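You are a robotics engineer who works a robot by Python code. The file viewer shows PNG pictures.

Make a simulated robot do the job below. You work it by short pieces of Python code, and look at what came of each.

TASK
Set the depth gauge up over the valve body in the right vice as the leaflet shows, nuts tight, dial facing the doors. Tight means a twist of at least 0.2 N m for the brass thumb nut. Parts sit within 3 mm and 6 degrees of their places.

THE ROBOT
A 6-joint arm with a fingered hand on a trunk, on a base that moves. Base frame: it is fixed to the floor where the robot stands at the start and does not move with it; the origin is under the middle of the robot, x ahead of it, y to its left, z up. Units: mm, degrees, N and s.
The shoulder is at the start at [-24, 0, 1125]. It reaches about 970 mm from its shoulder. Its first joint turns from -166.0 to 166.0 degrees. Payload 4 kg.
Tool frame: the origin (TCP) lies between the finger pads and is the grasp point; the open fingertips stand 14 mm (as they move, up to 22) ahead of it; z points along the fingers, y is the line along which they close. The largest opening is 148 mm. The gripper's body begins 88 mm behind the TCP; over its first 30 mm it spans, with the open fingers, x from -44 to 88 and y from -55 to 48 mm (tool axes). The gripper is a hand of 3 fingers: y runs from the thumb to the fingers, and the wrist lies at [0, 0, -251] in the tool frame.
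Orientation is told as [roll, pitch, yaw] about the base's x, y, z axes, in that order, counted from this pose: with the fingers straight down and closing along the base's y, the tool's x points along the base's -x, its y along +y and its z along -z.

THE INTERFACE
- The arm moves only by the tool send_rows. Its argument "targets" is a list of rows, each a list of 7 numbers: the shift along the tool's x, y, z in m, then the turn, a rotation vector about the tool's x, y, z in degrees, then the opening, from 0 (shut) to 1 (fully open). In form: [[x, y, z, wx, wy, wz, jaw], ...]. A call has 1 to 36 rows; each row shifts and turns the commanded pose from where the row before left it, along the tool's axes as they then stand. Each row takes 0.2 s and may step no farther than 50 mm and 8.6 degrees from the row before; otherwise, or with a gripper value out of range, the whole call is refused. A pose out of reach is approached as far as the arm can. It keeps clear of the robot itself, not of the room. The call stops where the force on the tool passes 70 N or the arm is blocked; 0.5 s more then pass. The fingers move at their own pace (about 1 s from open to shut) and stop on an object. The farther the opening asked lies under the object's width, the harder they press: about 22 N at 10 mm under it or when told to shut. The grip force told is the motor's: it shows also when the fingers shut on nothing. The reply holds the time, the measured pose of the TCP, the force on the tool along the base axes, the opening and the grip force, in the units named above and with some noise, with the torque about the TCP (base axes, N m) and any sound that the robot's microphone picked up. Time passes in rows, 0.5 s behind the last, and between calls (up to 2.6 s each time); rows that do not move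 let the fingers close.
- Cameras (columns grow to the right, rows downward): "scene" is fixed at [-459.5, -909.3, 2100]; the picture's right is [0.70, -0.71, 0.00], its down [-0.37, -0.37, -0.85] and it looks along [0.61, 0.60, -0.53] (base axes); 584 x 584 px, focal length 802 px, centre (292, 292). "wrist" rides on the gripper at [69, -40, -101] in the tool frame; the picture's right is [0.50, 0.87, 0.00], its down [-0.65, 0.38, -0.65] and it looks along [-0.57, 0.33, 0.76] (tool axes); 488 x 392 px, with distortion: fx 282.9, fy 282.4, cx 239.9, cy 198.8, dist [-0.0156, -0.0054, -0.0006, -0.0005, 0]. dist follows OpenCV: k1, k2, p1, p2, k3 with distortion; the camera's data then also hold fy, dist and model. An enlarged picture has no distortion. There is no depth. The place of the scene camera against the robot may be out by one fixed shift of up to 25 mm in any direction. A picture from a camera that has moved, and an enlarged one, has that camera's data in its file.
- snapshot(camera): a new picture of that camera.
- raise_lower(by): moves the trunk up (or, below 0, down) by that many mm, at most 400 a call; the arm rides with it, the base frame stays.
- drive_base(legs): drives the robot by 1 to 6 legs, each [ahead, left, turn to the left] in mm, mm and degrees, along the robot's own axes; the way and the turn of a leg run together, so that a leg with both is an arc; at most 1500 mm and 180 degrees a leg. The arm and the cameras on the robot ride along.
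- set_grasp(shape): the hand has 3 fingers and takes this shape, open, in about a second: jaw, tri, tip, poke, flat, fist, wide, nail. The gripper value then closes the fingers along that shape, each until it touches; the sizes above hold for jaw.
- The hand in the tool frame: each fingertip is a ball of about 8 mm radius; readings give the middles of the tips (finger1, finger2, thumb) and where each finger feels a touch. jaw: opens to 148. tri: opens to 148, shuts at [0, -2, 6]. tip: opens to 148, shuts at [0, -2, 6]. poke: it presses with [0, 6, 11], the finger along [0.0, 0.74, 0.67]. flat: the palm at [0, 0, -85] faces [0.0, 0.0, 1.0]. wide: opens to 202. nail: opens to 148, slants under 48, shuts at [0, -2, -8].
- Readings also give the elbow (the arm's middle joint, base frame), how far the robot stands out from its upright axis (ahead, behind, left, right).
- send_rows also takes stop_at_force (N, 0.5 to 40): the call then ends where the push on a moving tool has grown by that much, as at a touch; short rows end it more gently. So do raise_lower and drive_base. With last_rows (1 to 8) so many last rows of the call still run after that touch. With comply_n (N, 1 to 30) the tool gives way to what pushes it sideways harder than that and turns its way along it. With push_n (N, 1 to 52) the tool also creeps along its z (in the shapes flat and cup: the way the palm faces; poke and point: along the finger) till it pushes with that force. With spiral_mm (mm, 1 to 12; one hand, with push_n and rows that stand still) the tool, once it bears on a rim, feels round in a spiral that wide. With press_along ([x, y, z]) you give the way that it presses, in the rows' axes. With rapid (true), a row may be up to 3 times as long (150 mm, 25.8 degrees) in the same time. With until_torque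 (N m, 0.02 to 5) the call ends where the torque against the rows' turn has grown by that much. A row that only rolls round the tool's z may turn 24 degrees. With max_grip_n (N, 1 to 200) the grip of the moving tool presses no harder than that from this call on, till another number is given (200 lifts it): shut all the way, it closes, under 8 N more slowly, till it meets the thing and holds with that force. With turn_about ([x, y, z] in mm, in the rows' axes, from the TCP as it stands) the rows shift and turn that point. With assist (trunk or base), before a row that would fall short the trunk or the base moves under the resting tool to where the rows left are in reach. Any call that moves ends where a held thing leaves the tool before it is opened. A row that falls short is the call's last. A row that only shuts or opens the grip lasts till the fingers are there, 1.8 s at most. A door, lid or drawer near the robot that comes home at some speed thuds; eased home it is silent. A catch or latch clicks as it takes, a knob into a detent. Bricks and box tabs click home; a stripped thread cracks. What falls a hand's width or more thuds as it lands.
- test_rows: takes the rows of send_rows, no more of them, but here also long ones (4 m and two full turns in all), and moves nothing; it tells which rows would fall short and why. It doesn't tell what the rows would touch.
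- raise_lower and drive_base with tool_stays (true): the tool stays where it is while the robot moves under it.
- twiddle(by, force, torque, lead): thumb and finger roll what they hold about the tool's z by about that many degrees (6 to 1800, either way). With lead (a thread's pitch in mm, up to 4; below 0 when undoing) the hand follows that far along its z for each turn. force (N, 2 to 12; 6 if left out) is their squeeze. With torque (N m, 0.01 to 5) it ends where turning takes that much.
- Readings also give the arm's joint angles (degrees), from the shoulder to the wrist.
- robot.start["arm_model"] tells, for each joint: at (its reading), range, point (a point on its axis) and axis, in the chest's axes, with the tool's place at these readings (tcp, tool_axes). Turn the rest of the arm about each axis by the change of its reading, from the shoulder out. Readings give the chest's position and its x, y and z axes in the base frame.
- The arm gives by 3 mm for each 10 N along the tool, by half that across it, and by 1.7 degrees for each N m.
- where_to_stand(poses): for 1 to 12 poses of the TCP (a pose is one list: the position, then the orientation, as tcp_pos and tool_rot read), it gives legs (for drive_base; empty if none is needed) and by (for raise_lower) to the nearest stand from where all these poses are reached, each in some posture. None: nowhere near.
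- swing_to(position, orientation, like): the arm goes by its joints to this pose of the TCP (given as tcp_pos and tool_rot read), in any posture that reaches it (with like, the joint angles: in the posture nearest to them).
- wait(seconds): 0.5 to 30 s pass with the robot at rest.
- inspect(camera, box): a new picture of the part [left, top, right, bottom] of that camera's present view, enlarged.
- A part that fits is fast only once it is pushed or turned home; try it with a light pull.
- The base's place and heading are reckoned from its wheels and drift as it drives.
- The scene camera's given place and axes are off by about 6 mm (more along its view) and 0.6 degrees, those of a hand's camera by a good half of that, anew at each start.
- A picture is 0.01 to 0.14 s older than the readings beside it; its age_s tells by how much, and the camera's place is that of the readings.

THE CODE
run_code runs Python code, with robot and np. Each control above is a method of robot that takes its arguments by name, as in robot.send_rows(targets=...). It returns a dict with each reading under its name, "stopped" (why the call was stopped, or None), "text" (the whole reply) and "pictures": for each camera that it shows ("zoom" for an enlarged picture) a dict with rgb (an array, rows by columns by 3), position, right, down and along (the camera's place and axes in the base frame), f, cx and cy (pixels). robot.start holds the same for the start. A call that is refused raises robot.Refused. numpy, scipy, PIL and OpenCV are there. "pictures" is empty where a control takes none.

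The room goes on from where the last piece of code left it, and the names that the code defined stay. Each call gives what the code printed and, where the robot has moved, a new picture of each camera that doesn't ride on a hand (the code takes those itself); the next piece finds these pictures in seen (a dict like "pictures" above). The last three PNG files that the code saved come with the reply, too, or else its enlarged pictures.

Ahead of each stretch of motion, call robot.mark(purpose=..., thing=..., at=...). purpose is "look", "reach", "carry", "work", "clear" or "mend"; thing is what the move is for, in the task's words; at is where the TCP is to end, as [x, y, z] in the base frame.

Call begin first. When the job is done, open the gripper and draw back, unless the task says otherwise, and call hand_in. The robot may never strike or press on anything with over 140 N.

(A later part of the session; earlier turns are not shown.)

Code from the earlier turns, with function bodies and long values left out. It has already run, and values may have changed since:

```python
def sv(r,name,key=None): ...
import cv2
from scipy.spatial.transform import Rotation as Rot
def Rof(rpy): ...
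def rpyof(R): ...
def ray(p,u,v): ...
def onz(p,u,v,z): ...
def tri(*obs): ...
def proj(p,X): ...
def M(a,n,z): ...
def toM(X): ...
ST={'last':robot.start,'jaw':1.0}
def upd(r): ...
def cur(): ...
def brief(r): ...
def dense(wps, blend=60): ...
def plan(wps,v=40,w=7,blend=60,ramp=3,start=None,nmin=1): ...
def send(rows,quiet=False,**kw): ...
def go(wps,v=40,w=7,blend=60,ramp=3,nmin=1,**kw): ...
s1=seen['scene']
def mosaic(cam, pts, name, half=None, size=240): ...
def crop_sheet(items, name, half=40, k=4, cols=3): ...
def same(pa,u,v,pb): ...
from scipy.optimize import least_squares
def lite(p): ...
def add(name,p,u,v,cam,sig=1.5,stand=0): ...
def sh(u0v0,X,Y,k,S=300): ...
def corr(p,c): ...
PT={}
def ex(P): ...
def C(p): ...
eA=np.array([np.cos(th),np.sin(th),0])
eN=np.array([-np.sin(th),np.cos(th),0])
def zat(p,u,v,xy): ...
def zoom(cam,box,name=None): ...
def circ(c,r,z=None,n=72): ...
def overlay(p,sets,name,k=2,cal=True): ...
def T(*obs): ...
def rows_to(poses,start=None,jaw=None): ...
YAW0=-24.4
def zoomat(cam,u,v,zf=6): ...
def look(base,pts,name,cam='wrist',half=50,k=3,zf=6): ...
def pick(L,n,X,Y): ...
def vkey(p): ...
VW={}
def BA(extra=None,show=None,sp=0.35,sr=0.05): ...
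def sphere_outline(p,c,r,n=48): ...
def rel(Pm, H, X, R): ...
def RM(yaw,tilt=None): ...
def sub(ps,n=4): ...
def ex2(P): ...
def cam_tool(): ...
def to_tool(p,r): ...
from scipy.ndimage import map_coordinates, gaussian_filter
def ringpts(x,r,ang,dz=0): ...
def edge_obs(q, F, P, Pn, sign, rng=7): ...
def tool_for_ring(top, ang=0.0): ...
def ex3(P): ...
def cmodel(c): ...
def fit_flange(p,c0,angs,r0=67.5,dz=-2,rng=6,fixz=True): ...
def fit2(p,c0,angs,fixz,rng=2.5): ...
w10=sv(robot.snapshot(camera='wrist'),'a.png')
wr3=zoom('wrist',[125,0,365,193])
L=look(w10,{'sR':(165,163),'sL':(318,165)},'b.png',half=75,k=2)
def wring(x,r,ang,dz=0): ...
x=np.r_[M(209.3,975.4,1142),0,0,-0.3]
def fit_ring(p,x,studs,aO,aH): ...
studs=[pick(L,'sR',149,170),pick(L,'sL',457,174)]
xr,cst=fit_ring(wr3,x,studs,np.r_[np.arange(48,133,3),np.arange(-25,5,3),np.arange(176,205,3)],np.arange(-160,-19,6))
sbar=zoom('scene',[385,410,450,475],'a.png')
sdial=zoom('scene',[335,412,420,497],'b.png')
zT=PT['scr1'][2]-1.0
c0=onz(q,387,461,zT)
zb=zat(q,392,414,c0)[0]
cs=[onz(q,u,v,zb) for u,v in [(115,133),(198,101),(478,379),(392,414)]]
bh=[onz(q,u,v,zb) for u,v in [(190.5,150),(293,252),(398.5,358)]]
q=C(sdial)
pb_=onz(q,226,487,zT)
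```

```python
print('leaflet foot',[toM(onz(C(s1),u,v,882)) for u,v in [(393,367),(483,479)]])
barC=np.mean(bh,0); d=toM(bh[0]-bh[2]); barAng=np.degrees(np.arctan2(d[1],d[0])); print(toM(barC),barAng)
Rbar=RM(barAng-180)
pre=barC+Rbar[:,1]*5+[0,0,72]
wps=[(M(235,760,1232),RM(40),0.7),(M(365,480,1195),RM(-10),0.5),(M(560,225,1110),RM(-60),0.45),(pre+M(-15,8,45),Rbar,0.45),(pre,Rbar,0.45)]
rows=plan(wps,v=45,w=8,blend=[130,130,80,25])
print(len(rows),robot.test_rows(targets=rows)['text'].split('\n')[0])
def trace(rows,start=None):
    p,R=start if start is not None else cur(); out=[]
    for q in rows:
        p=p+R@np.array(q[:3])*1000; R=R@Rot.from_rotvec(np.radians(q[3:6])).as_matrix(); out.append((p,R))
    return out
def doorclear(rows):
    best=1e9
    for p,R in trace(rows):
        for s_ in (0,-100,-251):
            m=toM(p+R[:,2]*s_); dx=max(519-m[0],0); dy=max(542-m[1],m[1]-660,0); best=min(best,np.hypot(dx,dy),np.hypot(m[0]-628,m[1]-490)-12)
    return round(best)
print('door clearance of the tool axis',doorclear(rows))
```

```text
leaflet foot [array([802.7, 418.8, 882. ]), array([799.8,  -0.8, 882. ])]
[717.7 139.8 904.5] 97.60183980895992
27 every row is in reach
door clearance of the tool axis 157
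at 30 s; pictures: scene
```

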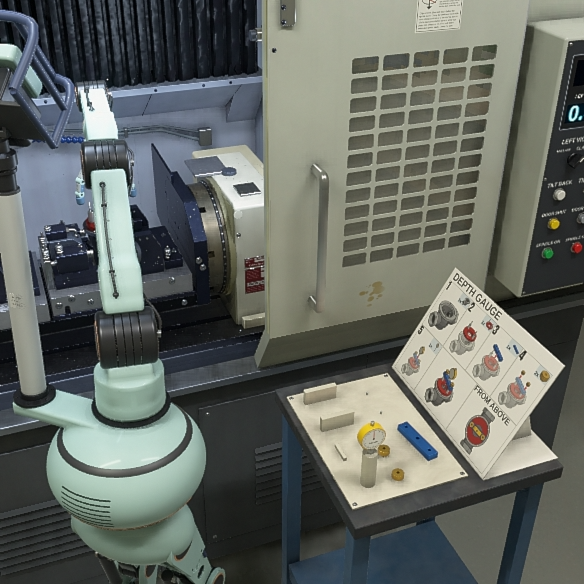

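```python
robot.mark(purpose='reach',thing='blue bar of the depth gauge',at=[float(v) for v in pre])
r=send(rows); print(toM(r['tcp_pos']),toM(pre),r['fingertips'])
w11=sv(robot.snapshot(camera='wrist'),'a.png')
print(proj(C(w11),bh))
```

```text
stopped: None | clock=36.1 tcp_pos=[716.7, -169.3, 972.5] tool_rot=[-0.1, 0.4, -106.6] force=[-0.1, 0.4, -0.8] ft_torque=[-0.04, 0.02, 0.01] width=65.9 gripper_force=0.0 joint angles=[69.0, 49.5, 0.0, 71.3, 4.7, 58.1, -31.6]
[722.6 141.9 972.5] [722.7 140.4 976.5] [[35.6, 20.9, 5.5], [-36.6, 21.9, 6.4], [0.2, -40.6, 6.5]]
[[276.2  50.2]
 [237.  114.9]
 [206.7 164.3]]
at 36 s; pictures: scene, a.png
```

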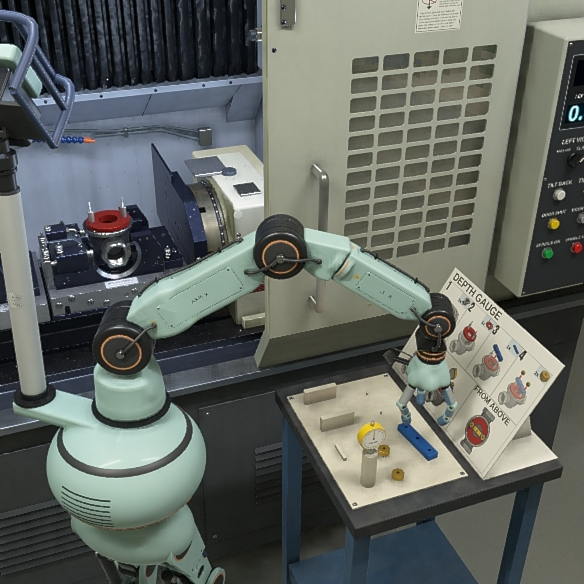

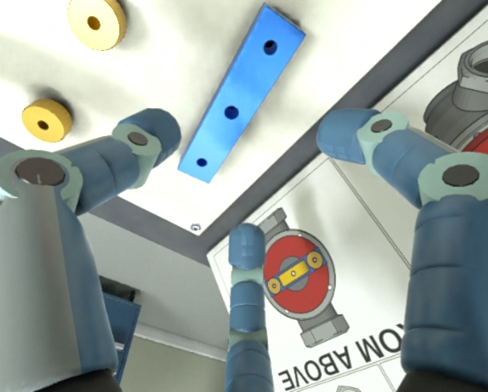

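```python
L=look(w11,{'bh1':(270,47),'bh2':(231,112),'bh3':(201,162),'nutA':(93,23),'nutB':(43,125),'scr4':(196,227)},'a.png',half=75,k=2)
s2=seen['scene']
LS=look(s2,{'sL':(90,202),'sR':(122,198),'nutA':(384,448.5),'nutB':(398,472.5)},'b.png',cam='scene',half=50,k=3)
lf=zoom('wrist',[215,200,390,350],'c.png')
```

```text
at 36 s; pictures: a.png, b.png, c.png
```

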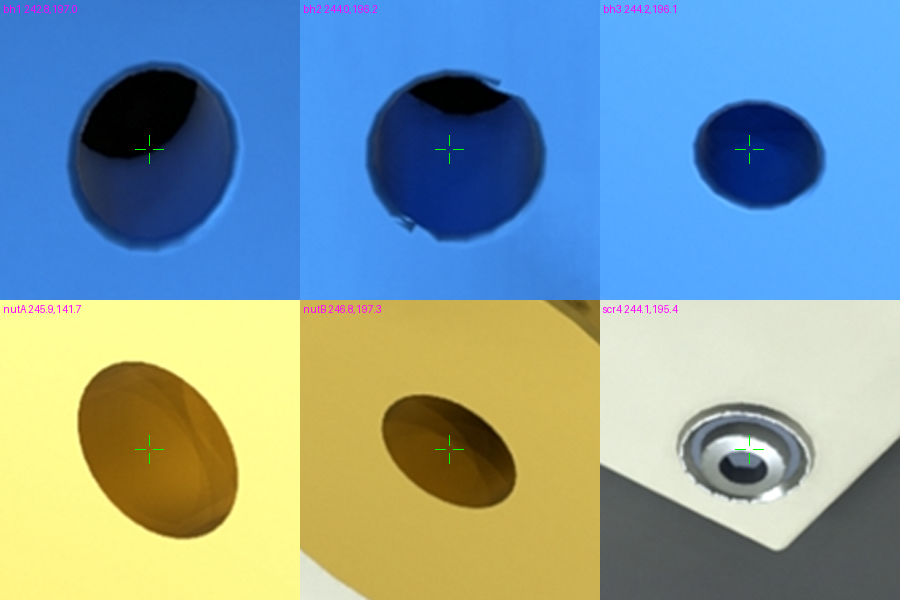

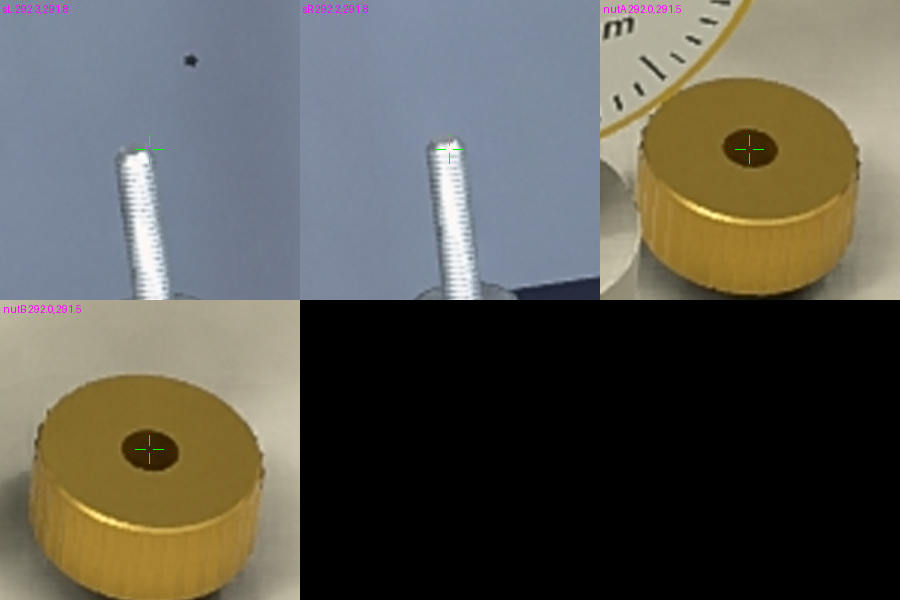

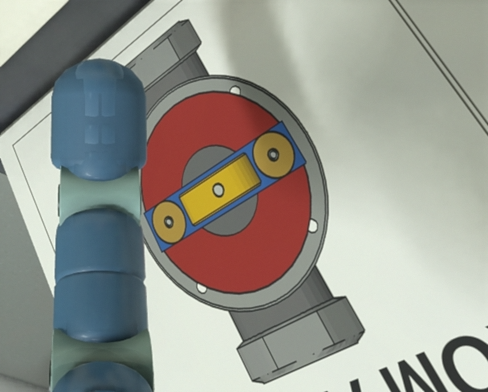

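```python
for n,key,X,Y in [('barhole1','bh1',155,156),('bh2','bh2',456,156),('bh3','bh3',759,155),('nutA','nutA',158,450),('nutB','nutB',449,451),('scr4','scr4',744,467)]: add(n,*pick(L,key,X,Y),'w',1.5)
for n,X,Y in [('sL',133,153),('sR',445,145),('nutA',750,148),('nutB',150,451)]: add(n,*pick(LS,n,X,Y),'s',1.0)
add('bh2',sbar,293,252,'s',1.5);add('bh3',sbar,398.5,358,'s',1.5);add('barhole1',sbar,190.5,150,'s',1.5)
def ex4(P): return ex3(P)+[(P['scr4'][2]-P['scr1'][2])/.3,(P['bh2'][2]-P['bh3'][2])/.2,(P['bh2'][2]-P['barhole1'][2])/.2,(P['nutA'][2]-P['nutB'][2])/.2,(P['sL'][2]-P['sR'][2])/.2,(np.linalg.norm(P['sL']-P['sR'])-np.linalg.norm(P['studN']-P['studF']))/.1,(np.linalg.norm(P['barhole1']-P['bh3'])-np.linalg.norm(P['studN']-P['studF']))/.2]
s=BA(ex4,show=['barhole1','bh2','bh3','nutA','nutB','scr4','scr1','sL','sR','hNR'],sp=0.45); print([np.round(v,2).tolist() for v in VW.values()])
```

```text
stand -1 [-7.74, -5.62, 0.05, 0.04]
barhole1 [ 720.9 -127.9  903.9] M [709.3 181.3 903.9] sd [0.7 0.7 2.5]
bh2 [ 708.3 -168.9  903.9] M [714.8 138.8 903.9] sd [0.7 0.7 2.5]
bh3 [ 695.8 -210.1  903.9] M [720.4  96.1 903.9] sd [0.7 0.7 2.5]
hNR [ 612.8  746.8 1132.7] M [ 249.5  933.2 1132.7] sd [0.7 0.7 2.5]
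nutA [ 628.9 -137.6  904.9] M [629.5 134.5 904.9] sd [0.7 0.7 2.5]
nutB [ 591.9 -204.6  904.8] M [623.5  58.2 904.8] sd [0.7 0.7 2.5]
sL [ 554.1  819.7 1198.4] M [ 166.   975.4 1198.4] sd [0.7 0.7 2.5]
sR [ 631.8  783.  1198.4] M [ 251.9  974.  1198.4] sd [0.7 0.7 2.5]
scr1 [624.1 139.7 890.1] M [510.7 385.  890.1] sd [0.5 0.7 2.5]
scr4 [ 701.  -293.7  890. ] M [759.7  22.1 890. ] sd [0.7 0.9 2.5]
cost 24.1 n 95 max 1.9 w [-3.89, 0.26, 1.02, -0.27, 0.06, -0.15] [0.54, 1.58, 1.9, 0.06, 0.07, 0.08] s [-6.02, -8.8, 2.06, 0.2, 0.67, -0.25]
[[0.09, 0.36, 0.04, -0.05, 0.01, -0.03], [-0.25, -0.11, -0.63, 0.02, -0.01, 0.0], [-0.33, -0.8, 0.43, 0.03, -0.01, -0.01], [0.1, 0.53, 0.14, -0.01, 0.0, 0.02], [0.12, 0.09, 0.01, -0.01, 0.01, 0.01], [0.38, 0.29, -0.09, -0.01, 0.01, 0.0], [-0.4, -0.45, 0.16, 0.01, -0.01, -0.0], [0.08, 0.12, -0.04, -0.01, -0.0, 0.0]]
at 36 s; pictures: none, as the robot has not moved
```

```python
barC=(PT['barhole1']+PT['bh3'])/2; d=toM(PT['barhole1']-PT['bh3']); barAng=np.degrees(np.arctan2(d[1],d[0]))
Rbar=RM(barAng-180); g=barC+Rbar[:,1]*7; g[2]=906.3
robot.mark(purpose='reach',thing='blue bar of the depth gauge',at=[float(v) for v in g])
r=go([(g+[0,0,30],Rbar,0.42),(g,Rbar,0.40)],v=20,ramp=2,blend=15); print(np.array(r['tcp_pos'])-g,r['fingertips'])
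w12=sv(robot.snapshot(camera='wrist'),'a.png')
```

```text
stopped: None | clock=37.8 tcp_pos=[716.4, -172.8, 912.6] tool_rot=[1.0, 0.2, -107.2] force=[0.3, 1.1, 18.4] ft_torque=[0.47, -0.39, -0.04] width=59.9 gripper_force=0.1 joint angles=[69.0, 54.5, 0.0, 72.2, 5.6, 51.4, -32.0]
[ 1.4 -1.8  6.3] [[29.5, 17.3, 2.8], [-33.0, 19.3, 5.0], [-0.2, -38.9, 5.9]]
at 38 s; pictures: scene, a.png
```

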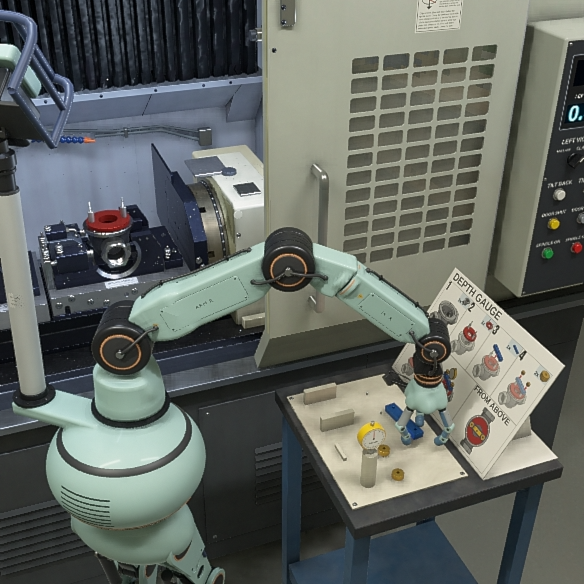

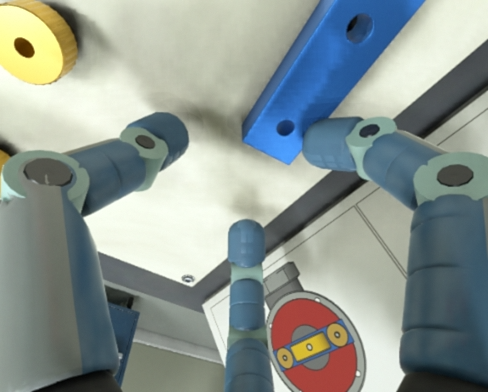

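```python
print(ST['last']['text'])
a1=zoom('scene',[370,380,470,480],'a.png')
a2=zoom('wrist',[220,0,440,177],'b.png')
for u,v in [(286,128),(359,28)]: print(toM(onz(C(w12),u,v,903.9)))
```

```text
clock: 37.8
tcp_pos: [716.4, -172.8, 912.6]
tool_rot: [1.0, 0.2, -107.2]
force: [0.3, 1.1, 18.4]
ft_torque: [0.47, -0.39, -0.04]
width: 59.9
gripper_force: 0.1
shape: jaw
fingertips: [[29.5, 17.3, 2.8], [-33.0, 19.3, 5.0], [-0.2, -38.9, 5.9]]
touch: [[29.8, 13.4, 12.3], -, -]
joint angles: [69.0, 54.5, 0.0, 72.2, 5.6, 51.4, -32.0]
elbow: [516.5, 45.4, 1346.9]
joints allow a turn about the tool's z of: [200.0, -140.0]
trunk travel left (down, up): [-316.0, 1.0]
robot x, y, heading: [280.8, 277.6, 23.2]
stands out: [294.0, 260.0, 338.0, 659.0]
chest position: [247.9, 264.8, 1171.4]
chest axes: [[0.9167, 0.3937, -0.0679], [-0.3947, 0.9188, -0.0011], [0.0619, 0.0278, 0.9977]]
[723.8 167.4 903.9]
[717.9 209.7 903.9]
at 38 s; pictures: a.png, b.png
```

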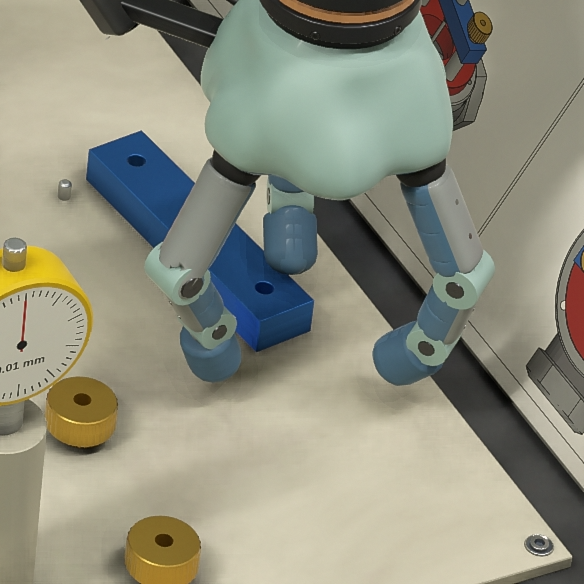

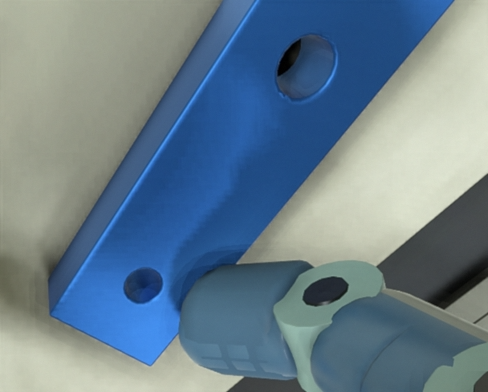

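```python
hA=onz(C(a2),143,286,903.9); hB=onz(C(a2),306,67,903.9); d=toM(hB-hA); barAng=np.degrees(np.arctan2(d[1],d[0])); print(toM(hA),toM(hB),barAng)
Rbar=RM(barAng-180); g=hB+Rbar[:,1]*7; g[2]=928
p_,R_=cur()
robot.mark(purpose='mend',thing='blue bar of the depth gauge',at=[float(v) for v in g])
# the commanded pose lies about 6 mm under the measured one
r=go([(p_+[0,0,30],R_,0.44),(g+[0,0,12],Rbar,0.44),(g+[0,0,5],Rbar,0.44)],v=20,ramp=2,blend=15); print(np.array(r['tcp_pos'])-g,r['fingertips'])
w13=sv(robot.snapshot(camera='wrist'),'a.png')
```

```text
[723.7 167.2 903.9] [718.2 209.8 903.9] 97.27386204638583
stopped: None | clock=39.7 tcp_pos=[747.1, -106.1, 925.0] tool_rot=[-0.9, -0.1, -107.1] force=[0.3, -0.3, -0.3] ft_torque=[0.02, -0.03, 0.01] width=64.7 gripper_force=0.1 joint angles=[62.1, 50.4, 0.0, 77.6, 3.8, 50.9, -24.1]
[-0.3  1.6 -3. ] [[34.3, 20.4, 5.8], [-34.5, 19.5, 5.9], [-0.5, -40.1, 5.5]]
at 40 s; pictures: scene, a.png
```

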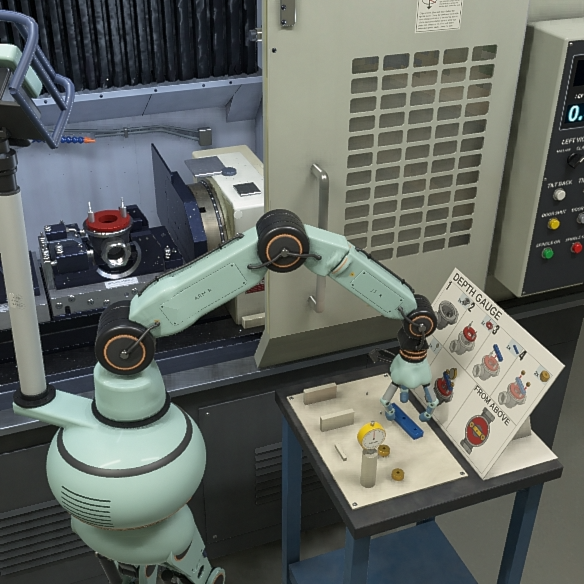

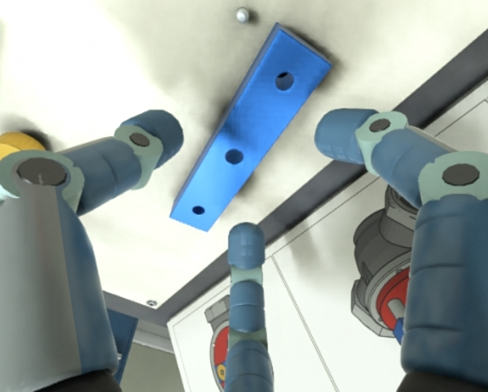

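```python
def hole_centre(base,u,v,zf=6,cam='wrist',rad=14):
    # centre of a darker round hole near (u,v) by an ellipse fit in the enlarged picture
    p=zoomat(cam,u,v,zf); c=same(base,u,v,p); F=gaussian_filter(p['rgb'].astype(float).max(2),1.0)
    for it in range(3):
        pts=[]
        for a_ in np.radians(np.arange(0,360,8)):
            t=np.arange(6,rad*zf,.5); x=c[0]+t*np.cos(a_); y=c[1]+t*np.sin(a_)
            f=map_coordinates(F,[y,x],order=1,mode='nearest'); top=np.median(f[-20:]); 
            below=np.where(f<top*0.80)[0]
            if len(below) and below[-1]<len(t)-10: pts.append((x[below[-1]],y[below[-1]]))
        e=cv2.fitEllipse(np.array(pts,np.float32)); c=np.array(e[0])
    return p,float(c[0]),float(c[1]),e
hs=[hole_centre(w13,*uv) for uv in [(285,81),(234,157),(199,210)]]
crop_sheet([(h[0],h[1],h[2],'') for h in hs],'a.png',half=75,k=2)
H3=[onz(C(h[0]),h[1],h[2],903.9) for h in hs]; d=toM(H3[0]-H3[2]); barAng=np.degrees(np.arctan2(d[1],d[0])); print([toM(h) for h in H3],barAng,np.linalg.norm(d))
Rbar=RM(barAng-180); g=(H3[0]+H3[2])/2+Rbar[:,1]*7.5; g[2]=906.3
print(g-cur()[0])
robot.mark(purpose='reach',thing='blue bar of the depth gauge',at=[float(v) for v in g])
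r=go([(g+[0,0,12],Rbar),(g,Rbar)],v=5,ramp=0,blend=4,stop_at_force=5); print(np.array(r['tcp_pos'])-g,r['fingertips'],r.get('touch'))
w14=sv(robot.snapshot(camera='wrist'),'b.png')
```

```text
[array([712. , 251.2, 903.9]), array([717.6, 208.6, 903.9]), array([723.2, 166. , 903.9])] 97.43056051306131 85.89941237875844
[ -0.2  -2.5 -18.7]
stopped: None | clock=40.9 tcp_pos=[747.5, -110.8, 907.7] tool_rot=[0.2, -0.2, -107.2] force=[-0.6, 0.1, 0.3] ft_torque=[-0.01, 0.01, -0.02] width=64.7 gripper_force=0.0 joint angles=[62.4, 51.9, 0.0, 78.1, 4.6, 48.0, -25.0]
[ 0.6 -2.2  1.4] [[34.3, 20.4, 5.8], [-34.5, 19.5, 5.9], [-0.5, -40.1, 5.5]] None
at 41 s; pictures: scene, a.png, b.png
```

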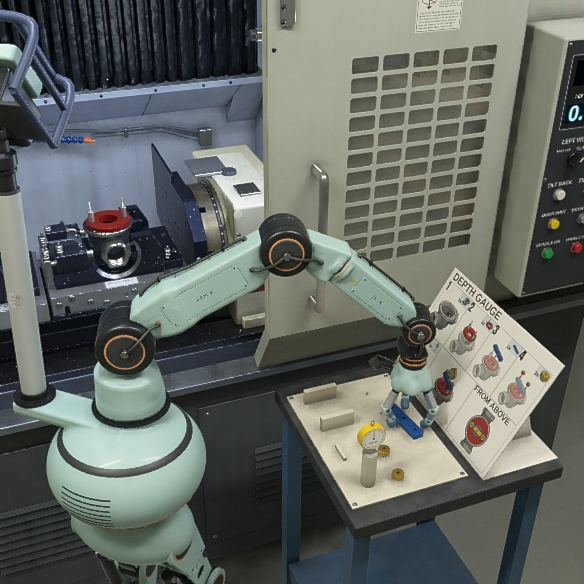

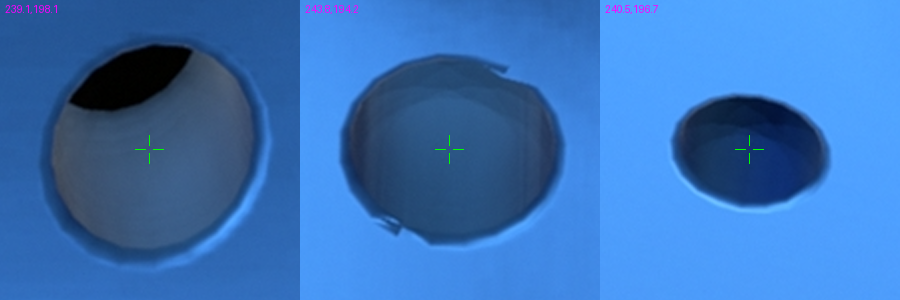

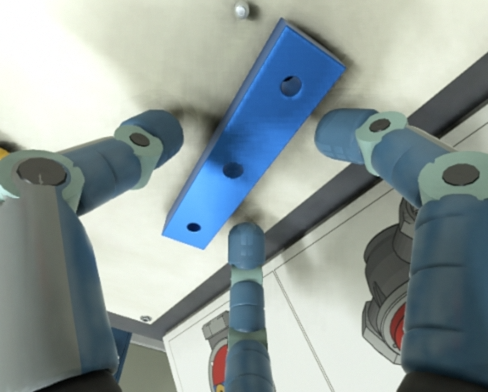

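```python
rows=[[0,0,0.0015,0,0,0,0.36],[0,0,0,0,0,0,0.12],[0,0,0,0,0,0,0.12],[0,0,0,0,0,0,0.12]]
r=send(rows); print(r['fingertips'],r.get('touch'))
w15=sv(robot.snapshot(camera='wrist'),'a.png')
```

```text
stopped: None | clock=42.4 tcp_pos=[747.6, -108.7, 905.9] tool_rot=[0.3, -0.2, -107.2] force=[0.9, 0.0, -0.3] ft_torque=[0.01, -0.02, 0.01] width=29.5 gripper_force=21.9 joint angles=[62.4, 52.0, 0.0, 78.1, 4.6, 47.8, -25.0]
[[7.1, 11.9, 1.5], [-7.4, 11.5, 0.5], [-0.8, -24.1, 6.1]] [[6.3, 6.8, 4.7], [-5.4, 6.7, 4.1], [0.6, -20.0, 5.5]]
at 42 s; pictures: scene, a.png
```

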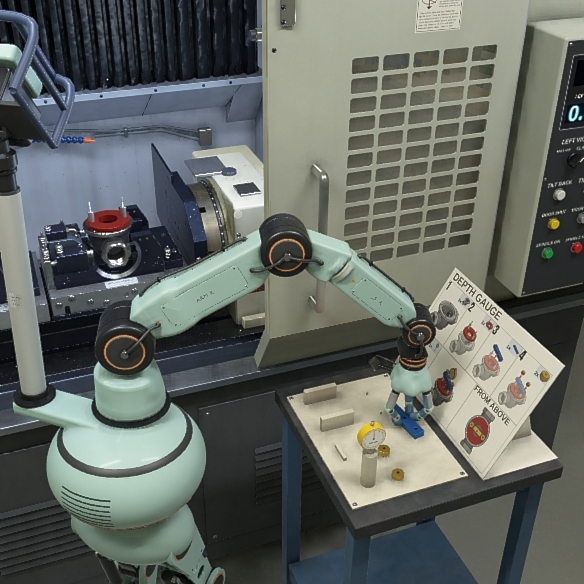

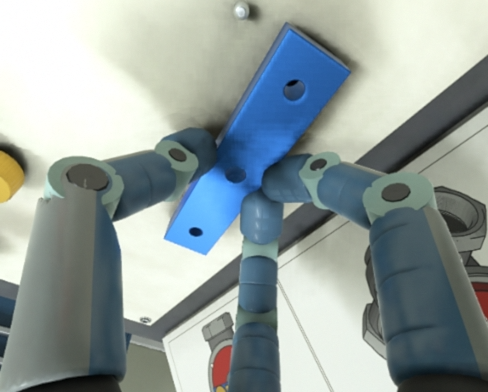

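```python
p_,R_=cur()
robot.mark(purpose='carry',thing='blue bar of the depth gauge',at=[float(v) for v in p_+[0,0,30]])
r=go([(p_+[0,0,30],R_)],v=10,ramp=2); print(r['fingertips'],r.get('touch'))
w16=sv(robot.snapshot(camera='wrist'),'a.png')
sb2=zoom('scene',[375,375,455,455],'b.png')
```

```text
stopped: None | clock=44.0 tcp_pos=[747.3, -109.3, 935.5] tool_rot=[0.3, -0.2, -107.2] force=[-0.2, 0.2, -1.7] ft_torque=[0.01, -0.01, -0.03] width=29.2 gripper_force=21.8 joint angles=[62.6, 49.0, 0.0, 78.3, 4.4, 50.6, -25.0]
[[6.2, 12.1, 1.5], [-5.7, 12.0, 0.0], [-0.8, -24.1, 6.1]] [[5.6, 8.2, 4.7], [-4.4, 8.0, 3.7], [0.9, -19.3, 6.2]]
at 44 s; pictures: scene, a.png, b.png
```

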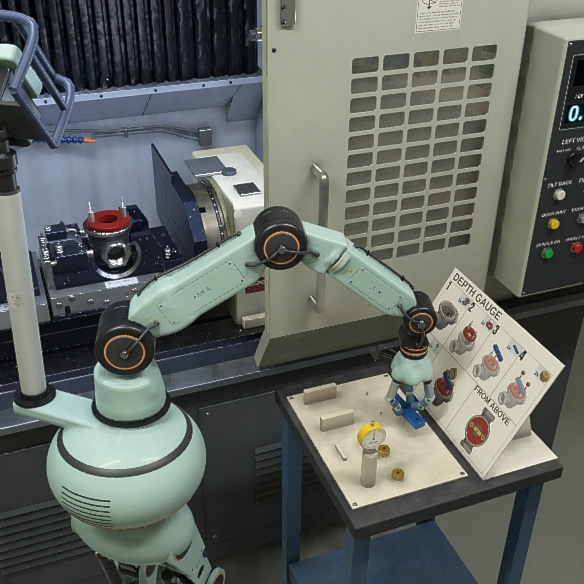

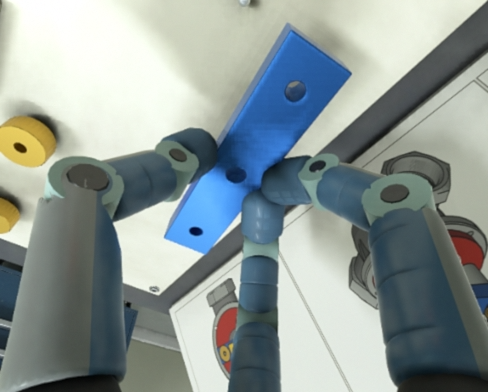

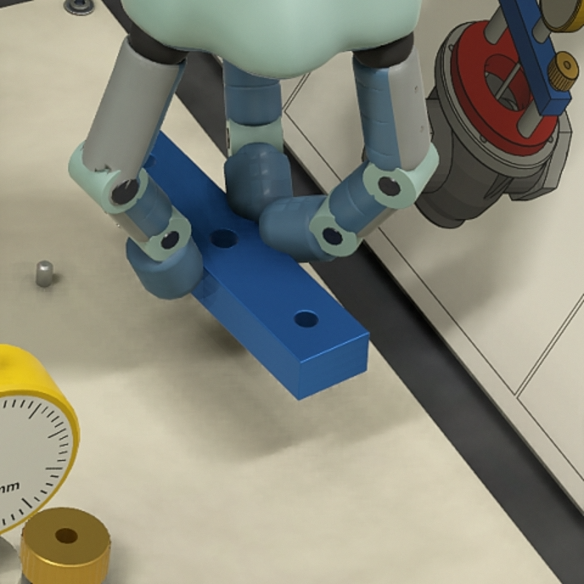

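```python
def barpts(x,P): return np.atleast_2d(P)@Rot.from_rotvec(np.radians(x[3:6])).as_matrix().T+x[:3]
BL,BW,BH=57.4,12.8,15.0
def fit_bar(x0,name=None,r=None):
    r=r or ST['last']
    p=zoom('wrist',[140,10,400,270]); q=to_tool(p,r); img=gaussian_filter(p['rgb'].astype(float),(0.7,0.7,0))
    blue=img[...,2]-img[...,0]; val=img[...,2]
    x=np.array(x0,float)
    # silhouette edges of the top face (z=0 top, +z down): far long side, far end; camera-side lower edge and near end lower edge
    segs=[]
    for xs in (np.arange(30,54,3.),np.arange(-54,-44,3.)):
        segs.append((np.c_[xs,np.full(len(xs),BW),0*xs],[0,1,0],blue,-1))
    ys=np.arange(-10,11,2.5); segs.append((np.c_[np.full(len(ys),-BL),ys,0*ys],[-1,0,0],blue,-1))
    xs=np.arange(18,54,4.); segs.append((np.c_[xs,np.full(len(xs),-BW),0*xs+BH],[0,-1,0],blue,-1))
    hs=[]
    base=list(robot.snapshot(camera='wrist')['pictures'].values())[0]; qb=to_tool(base,r)
    for hx in (42.95,-42.95):
        u,v=proj(qb,barpts(x,[hx,0,0]))[0]; h=hole_centre(base,u,v,rad=16 if hx>0 else 11); hs.append((to_tool(h[0],r),h[1],h[2],hx,h[0]))
    for it in range(3):
        E=[edge_obs(q,F,barpts(x,P),barpts(x,P+np.array(n)),sg,5) for P,n,F,sg in segs]
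        def res(x):
            rr=[((proj(q,barpts(x,P))-e[:,:2])*e[:,2:4]).sum(1)/.5 for (P,n,F,sg),e in zip(segs,E)]
            rr+=[(proj(h[0],barpts(x,[h[3],0,0]))[0]-h[1:3])/1.0 for h in hs]
            return np.concatenate(rr)
        s=least_squares(res,x,loss='soft_l1');x=s.x
    print('bar in hand',np.round(x,2).tolist(),'cost',round(s.cost,1),'sd',np.round(np.sqrt(np.diag(np.linalg.inv(s.jac.T@s.jac))),2).tolist())
    if name:
        t=np.linspace(-1,1,40); o=dict(q); o['rgb']=p['rgb']
        S=[np.c_[t*BL,0*t+sy*BW,0*t+z] for sy,z in ((1,0),(-1,0),(-1,BH))]+[np.c_[0*t+sx*BL,t*BW,0*t][::4] for sx in (1,-1)]
        overlay(o,[barpts(x,np.vstack(S)),barpts(x,np.vstack([circ([hx,0,0],3.6,n=16) for hx in (42.95,-42.95)]))],name,k=2,cal=False)
    return x
q=to_tool(w16,ST['last']); hh=[onz(q,u,v,2.3) for u,v in [(296,91),(196,231)]]; print(hh,np.linalg.norm(hh[0]-hh[1]))
barx=fit_bar(np.r_[np.mean(hh,0),0,0,np.degrees(np.arctan2(*(hh[0]-hh[1])[[1,0]]))],'a.png')
```

```text
[array([42.3, -6.9,  2.3]), array([-44.8,  -7.3,   2.3])] 87.02776503000952
bar in hand [-0.31, -8.01, 0.27, -2.75, 0.32, -0.04] cost 2.4 sd [0.09, 0.11, 0.21, 0.4, 0.17, 0.09]
at 44 s; pictures: a.png
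```

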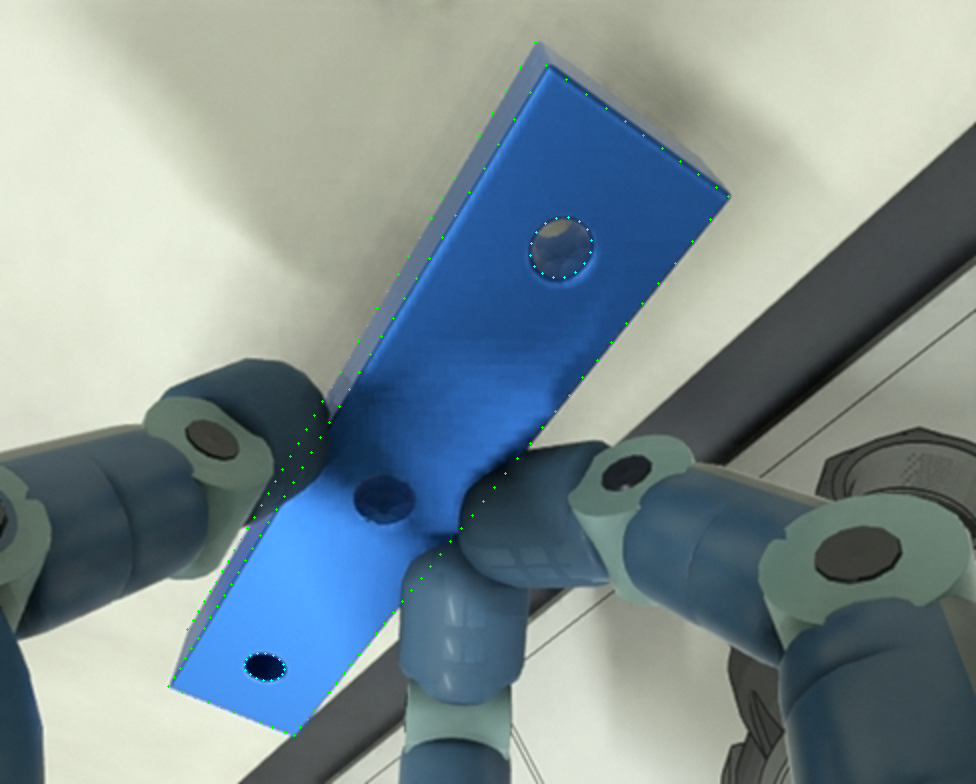

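```python
p_,R_=cur()
sb3=zoom('scene',[398,405,438,445])
t=np.linspace(-1,1,12)
def endface(x): 
    P=np.vstack([np.c_[0*t-BL,t*BW,0*t],np.c_[0*t-BL,t*BW,0*t+BH],np.c_[0*t-BL,0*t+BW,(t+1)*BH/2],np.c_[0*t-BL,0*t-BW,(t+1)*BH/2],np.c_[t*BL,0*t-BW,0*t]])
    return barpts(x,P)@R_.T+p_
x2=barx.copy(); x2[3]=0
overlay(sb3,[endface(barx),endface(x2)],'a.png',k=2)
```

```text
at 44 s; pictures: a.png
```

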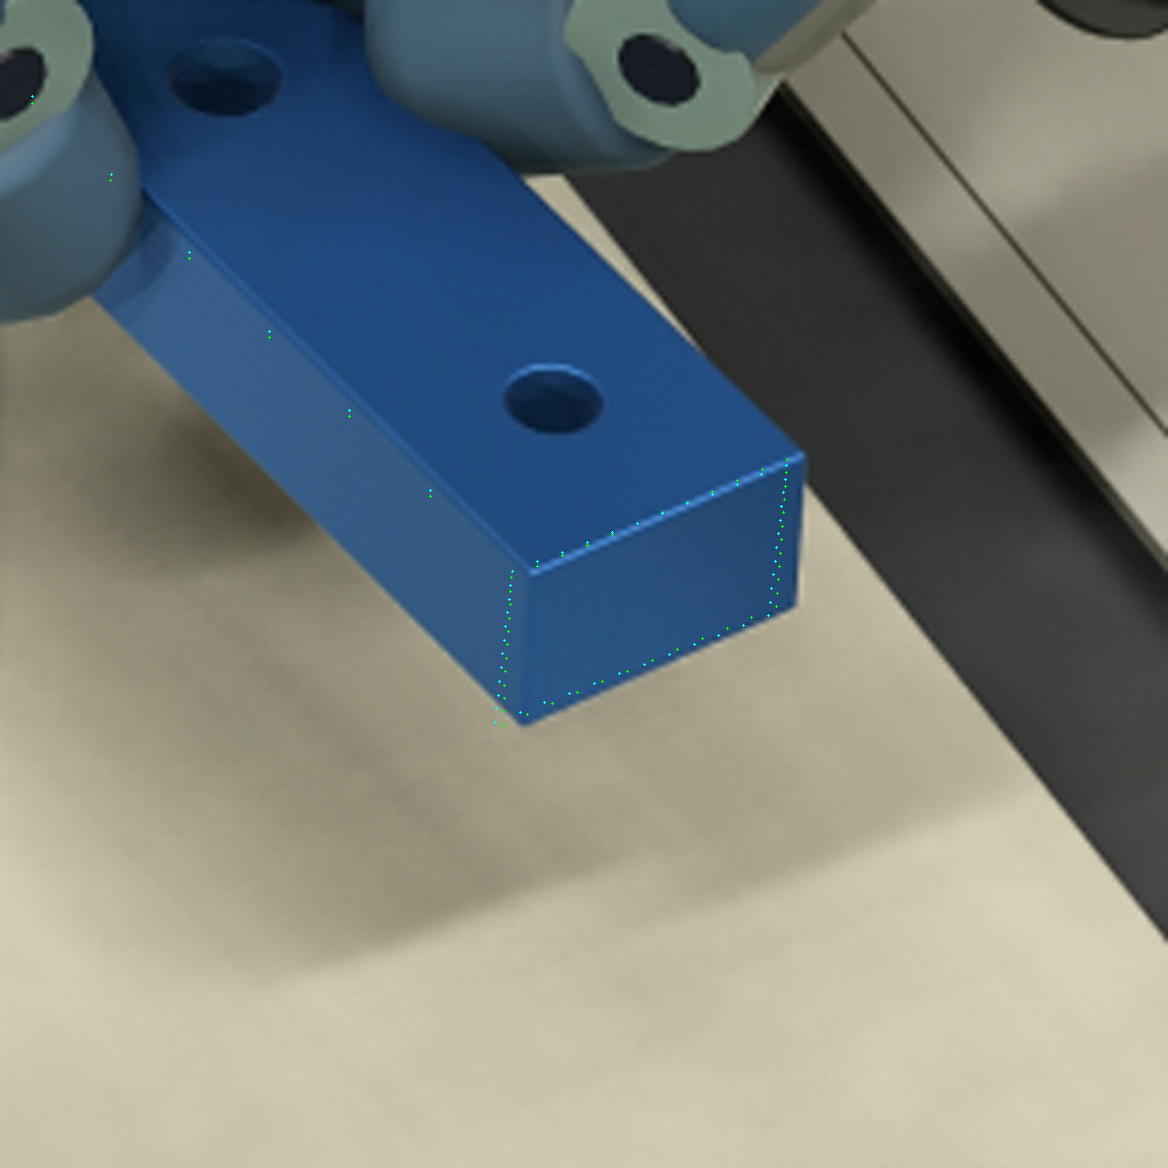

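```python
s3=seen['scene']; LS=look(s3,{'sL':(90,202),'sR':(122,198)},'b.png',cam='scene',half=50,k=3)
barx[3]=-2.5
def tool_for_bar(topc,ang,bx=None):
    bx=barx if bx is None else bx
    R=RM(ang)@Rot.from_rotvec(np.radians(bx[3:6])).as_matrix().T
    return np.array(topc)-R@bx[:3],R
SC=(PT['sL']+PT['sR'])/2; d=toM(PT['sR']-PT['sL']); SA=np.degrees(np.arctan2(d[1],d[0])); print(toM(SC),SA)
pa,Ra_=tool_for_bar(SC+M(0,-32,27),SA); print(toM(pa),rpyof(Ra_))
p_,R_=cur()
wps=[(p_+M(-5,0,70),R_),(M(560,250,1110),RM(-60)),(M(365,480,1195),RM(-20)),(M(225,780,1235),Ra_),(pa,Ra_)]
rows=plan(wps,v=42,w=7,blend=[40,130,130,100])
print(len(rows),robot.test_rows(targets=rows)['text'].split('\n')[0],doorclear(rows))
robot.mark(purpose='carry',thing='blue bar of the depth gauge',at=[float(v) for v in pa])
r=send(rows); print(toM(r['tcp_pos']),r['fingertips'],r.get('touch'))
w17=sv(robot.snapshot(camera='wrist'),'a.png')
print(proj(C(w17),[PT['sL'],PT['sR']]))
```

```text
[ 209.   974.7 1198.4] -0.9008163978498663
[ 208.8  950.7 1225.3] [ -2.5  -0.3 -25.3]
29 every row is in reach 154
stopped: None | clock=50.1 tcp_pos=[579.6, 778.6, 1225.6] tool_rot=[-2.7, -0.2, -25.1] force=[-0.2, 0.4, -1.1] ft_torque=[0.01, 0.01, -0.01] width=28.8 gripper_force=22.1 joint angles=[-37.2, 33.1, 0.0, 55.3, -2.8, 91.1, -4.5]
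[ 206.2  948.5 1225.6] [[6.7, 12.7, -0.1], [-5.7, 12.0, 0.0], [-0.8, -24.1, 6.1]] [[3.9, 9.0, 3.6], [-2.6, 8.6, 4.5], [0.7, -20.0, 5.7]]
[[343.2 114.3]
 [247.3 223.8]]
at 50 s; pictures: scene, b.png, a.png
```

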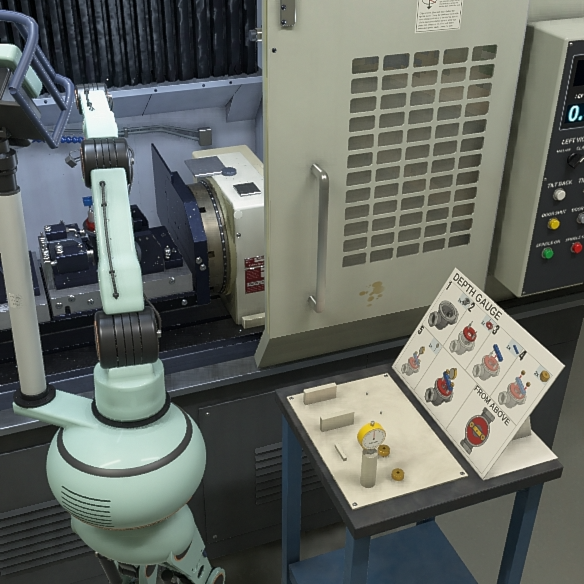

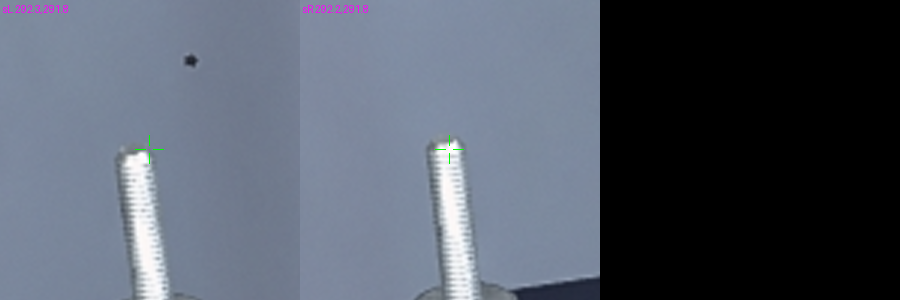

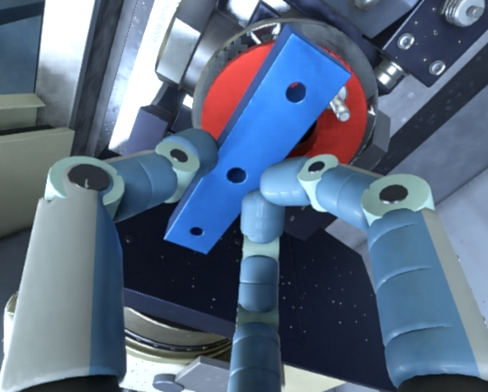

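```python
barx2=fit_bar(barx,'a.png')
L=look(w17,{'sL':(343,115)},'b.png',half=75,k=2)
```

```text
bar in hand [0.2, -6.57, 1.44, -0.78, 0.39, -0.15] cost 5.8 sd [0.1, 0.11, 0.25, 0.43, 0.19, 0.09]
at 50 s; pictures: a.png, b.png
```

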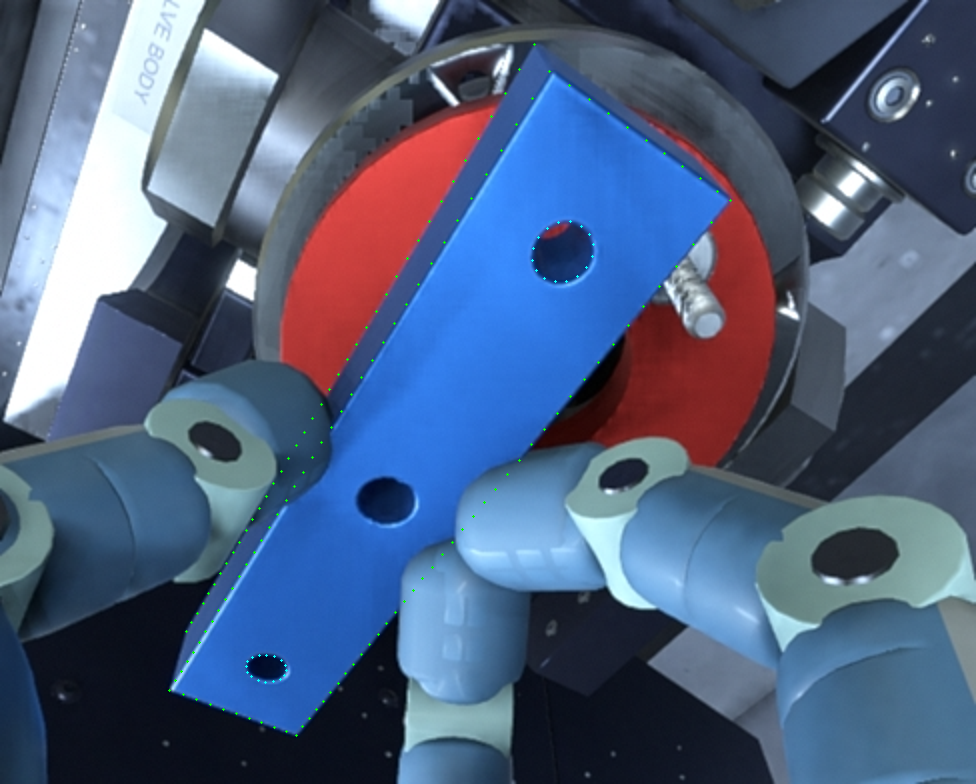

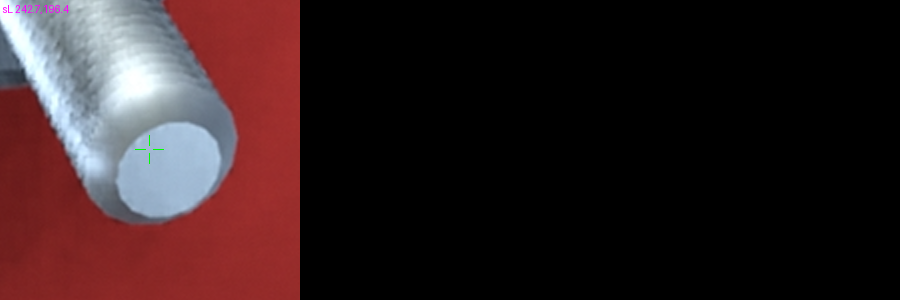

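```python
o=pick(L,'sL',169,170); sl=onz(C(o[0]),o[1],o[2],1198.4); print('stud L now',toM(sl),'model',toM(PT['sL']))
add('sL',*o,'w',1.5)
barx=barx2.copy(); barx[3]=-1.2; barx[1]=-6.8; barx[2]=1.2
off=0.7*(sl-PT['sL']); SCn=SC+off
pb,Rb=tool_for_bar(SCn+M(0,0,15+4),SA); print(toM(pb),rpyof(Rb))
robot.mark(purpose='carry',thing='blue bar of the depth gauge',at=[float(v) for v in pb])
r=go([(pb+M(0,-3,5),Rb),(pb,Rb)],v=8,ramp=2,blend=8); print('error',toM(r['tcp_pos'])-toM(pb),np.array(r['tool_rot'])-rpyof(Rb))
def bar_state():
    p,R=cur(); return [toM(p+R@barpts(barx,[hx,0,BH])[0]) for hx in (42.95,-42.95)]
print('hole bottoms',bar_state(),'studs',toM(PT['sL']+off),toM(PT['sR']+off))
w18=sv(robot.snapshot(camera='wrist'),'a.png')
```

```text
stud L now [ 166.5  976.8 1198.4] model [ 166.   975.4 1198.4]
[ 209.7  982.5 1218.4] [ -1.2  -0.4 -25.4]
stopped: None | clock=51.9 tcp_pos=[597.9, 809.4, 1220.5] tool_rot=[-1.1, -0.2, -25.5] force=[0.5, 0.1, -0.7] ft_torque=[-0.01, 0.0, -0.01] width=28.8 gripper_force=21.6 joint angles=[-37.0, 40.5, 0.0, 43.2, -2.7, 94.3, -4.6]
error [0.5 1.6 2.1] [ 0.1  0.2 -0.1]
hole bottoms [array([ 166.8,  978. , 1204.6]), array([ 252.7,  976.6, 1204.3])] studs [ 166.4  976.4 1198.4] [ 252.3  975.  1198.4]
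at 52 s; pictures: scene, a.png
```

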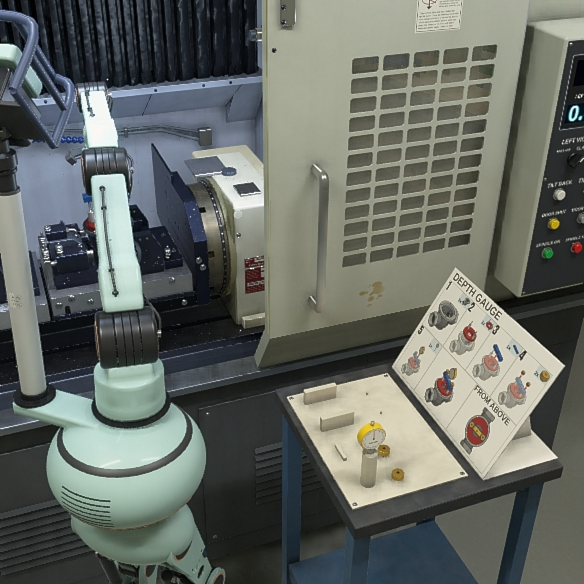

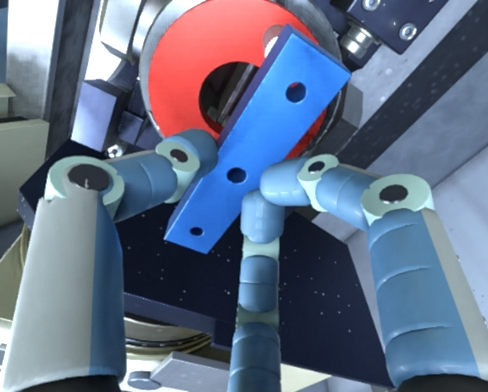

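```python
def ring_here(aO,aH,box=[120,0,380,200],name=None,freez=False):
    p=zoom('wrist',box); q=C(p); img=p['rgb'].astype(float); F=gaussian_filter(img[...,0]-0.5*(img[...,1]+img[...,2]),0.6)
    x=xr.copy()
    for it in range(3):
        E1=edge_obs(q,F,wring(x,57.9,aO),wring(x,59,aO),-1,6);E2=edge_obs(q,F,wring(x,25.8,aH),wring(x,26.8,aH),1,6)
        def res(y):
            x=np.r_[y,xr[3:]]
            return np.r_[((proj(q,wring(x,57.9,aO))-E1[:,:2])*E1[:,2:4]).sum(1)/.6,((proj(q,wring(x,25.8,aH))-E2[:,:2])*E2[:,2:4]).sum(1)/.6,(y[2]-xr[2])/(1.0 if freez else .05)]
        s=least_squares(res,x[:3],loss='soft_l1');x=np.r_[s.x,xr[3:]]
    print('ring seen at',toM(x[:3]),'shift',toM(x[:3]-xr[:3]),'cost',round(s.cost,1),len(s.fun))
    if name: overlay(p,[wring(x,57.9,aO),wring(x,25.8,aH),wring(x,8,np.arange(0,360,15))+wring(x,42.95,[180])-x[:3]],name,k=2)
    return x[:3]-xr[:3]
sh_=ring_here(np.r_[np.arange(-100,-45,3),np.arange(112,135,3)],np.arange(-150,-50,5),name='a.png',freez=True)
```

```text
ring seen at [ 209.7  976.3 1140.2] shift [ 0.7  1.3 -1.1] cost 37.8 48
at 52 s; pictures: a.png
```

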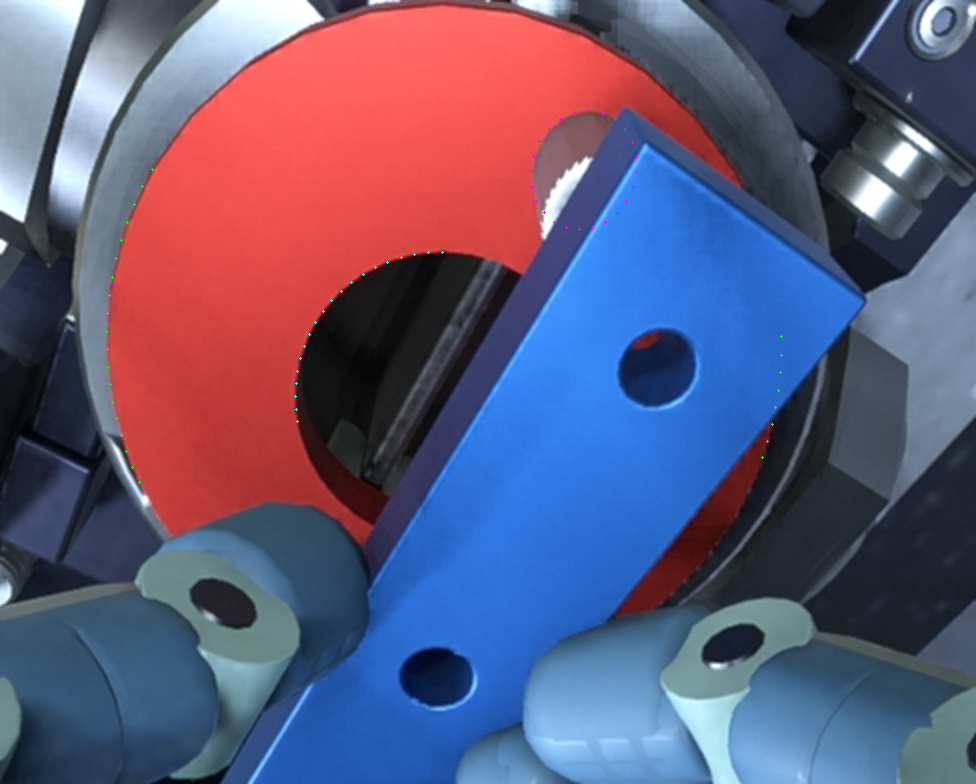

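```python
tgt=(M(166.6,976.9,1198.4)+M(252.5,975.5,1198.4))/2
def bar_err():
    b_=np.mean(bar_state(),0); return toM(tgt)-b_
e=bar_err(); p_,R_=cur()
r=go([(p_+M(e[0],e[1],-4.0),R_)],v=2,ramp=0,stop_at_force=3); print('to go',bar_err(),bar_state())
```

```text
stopped: None | clock=53.0 tcp_pos=[597.6, 808.7, 1216.5] tool_rot=[-1.0, -0.2, -25.5] force=[-0.1, 0.5, -1.5] ft_torque=[0.0, 0.0, 0.0] width=28.8 gripper_force=21.5 joint angles=[-37.0, 40.0, 0.0, 44.7, -2.7, 93.3, -4.5]
to go [-0.2 -0.4 -2. ] [array([ 166.8,  977.3, 1200.6]), array([ 252.7,  975.9, 1200.3])]
at 53 s; pictures: scene
```

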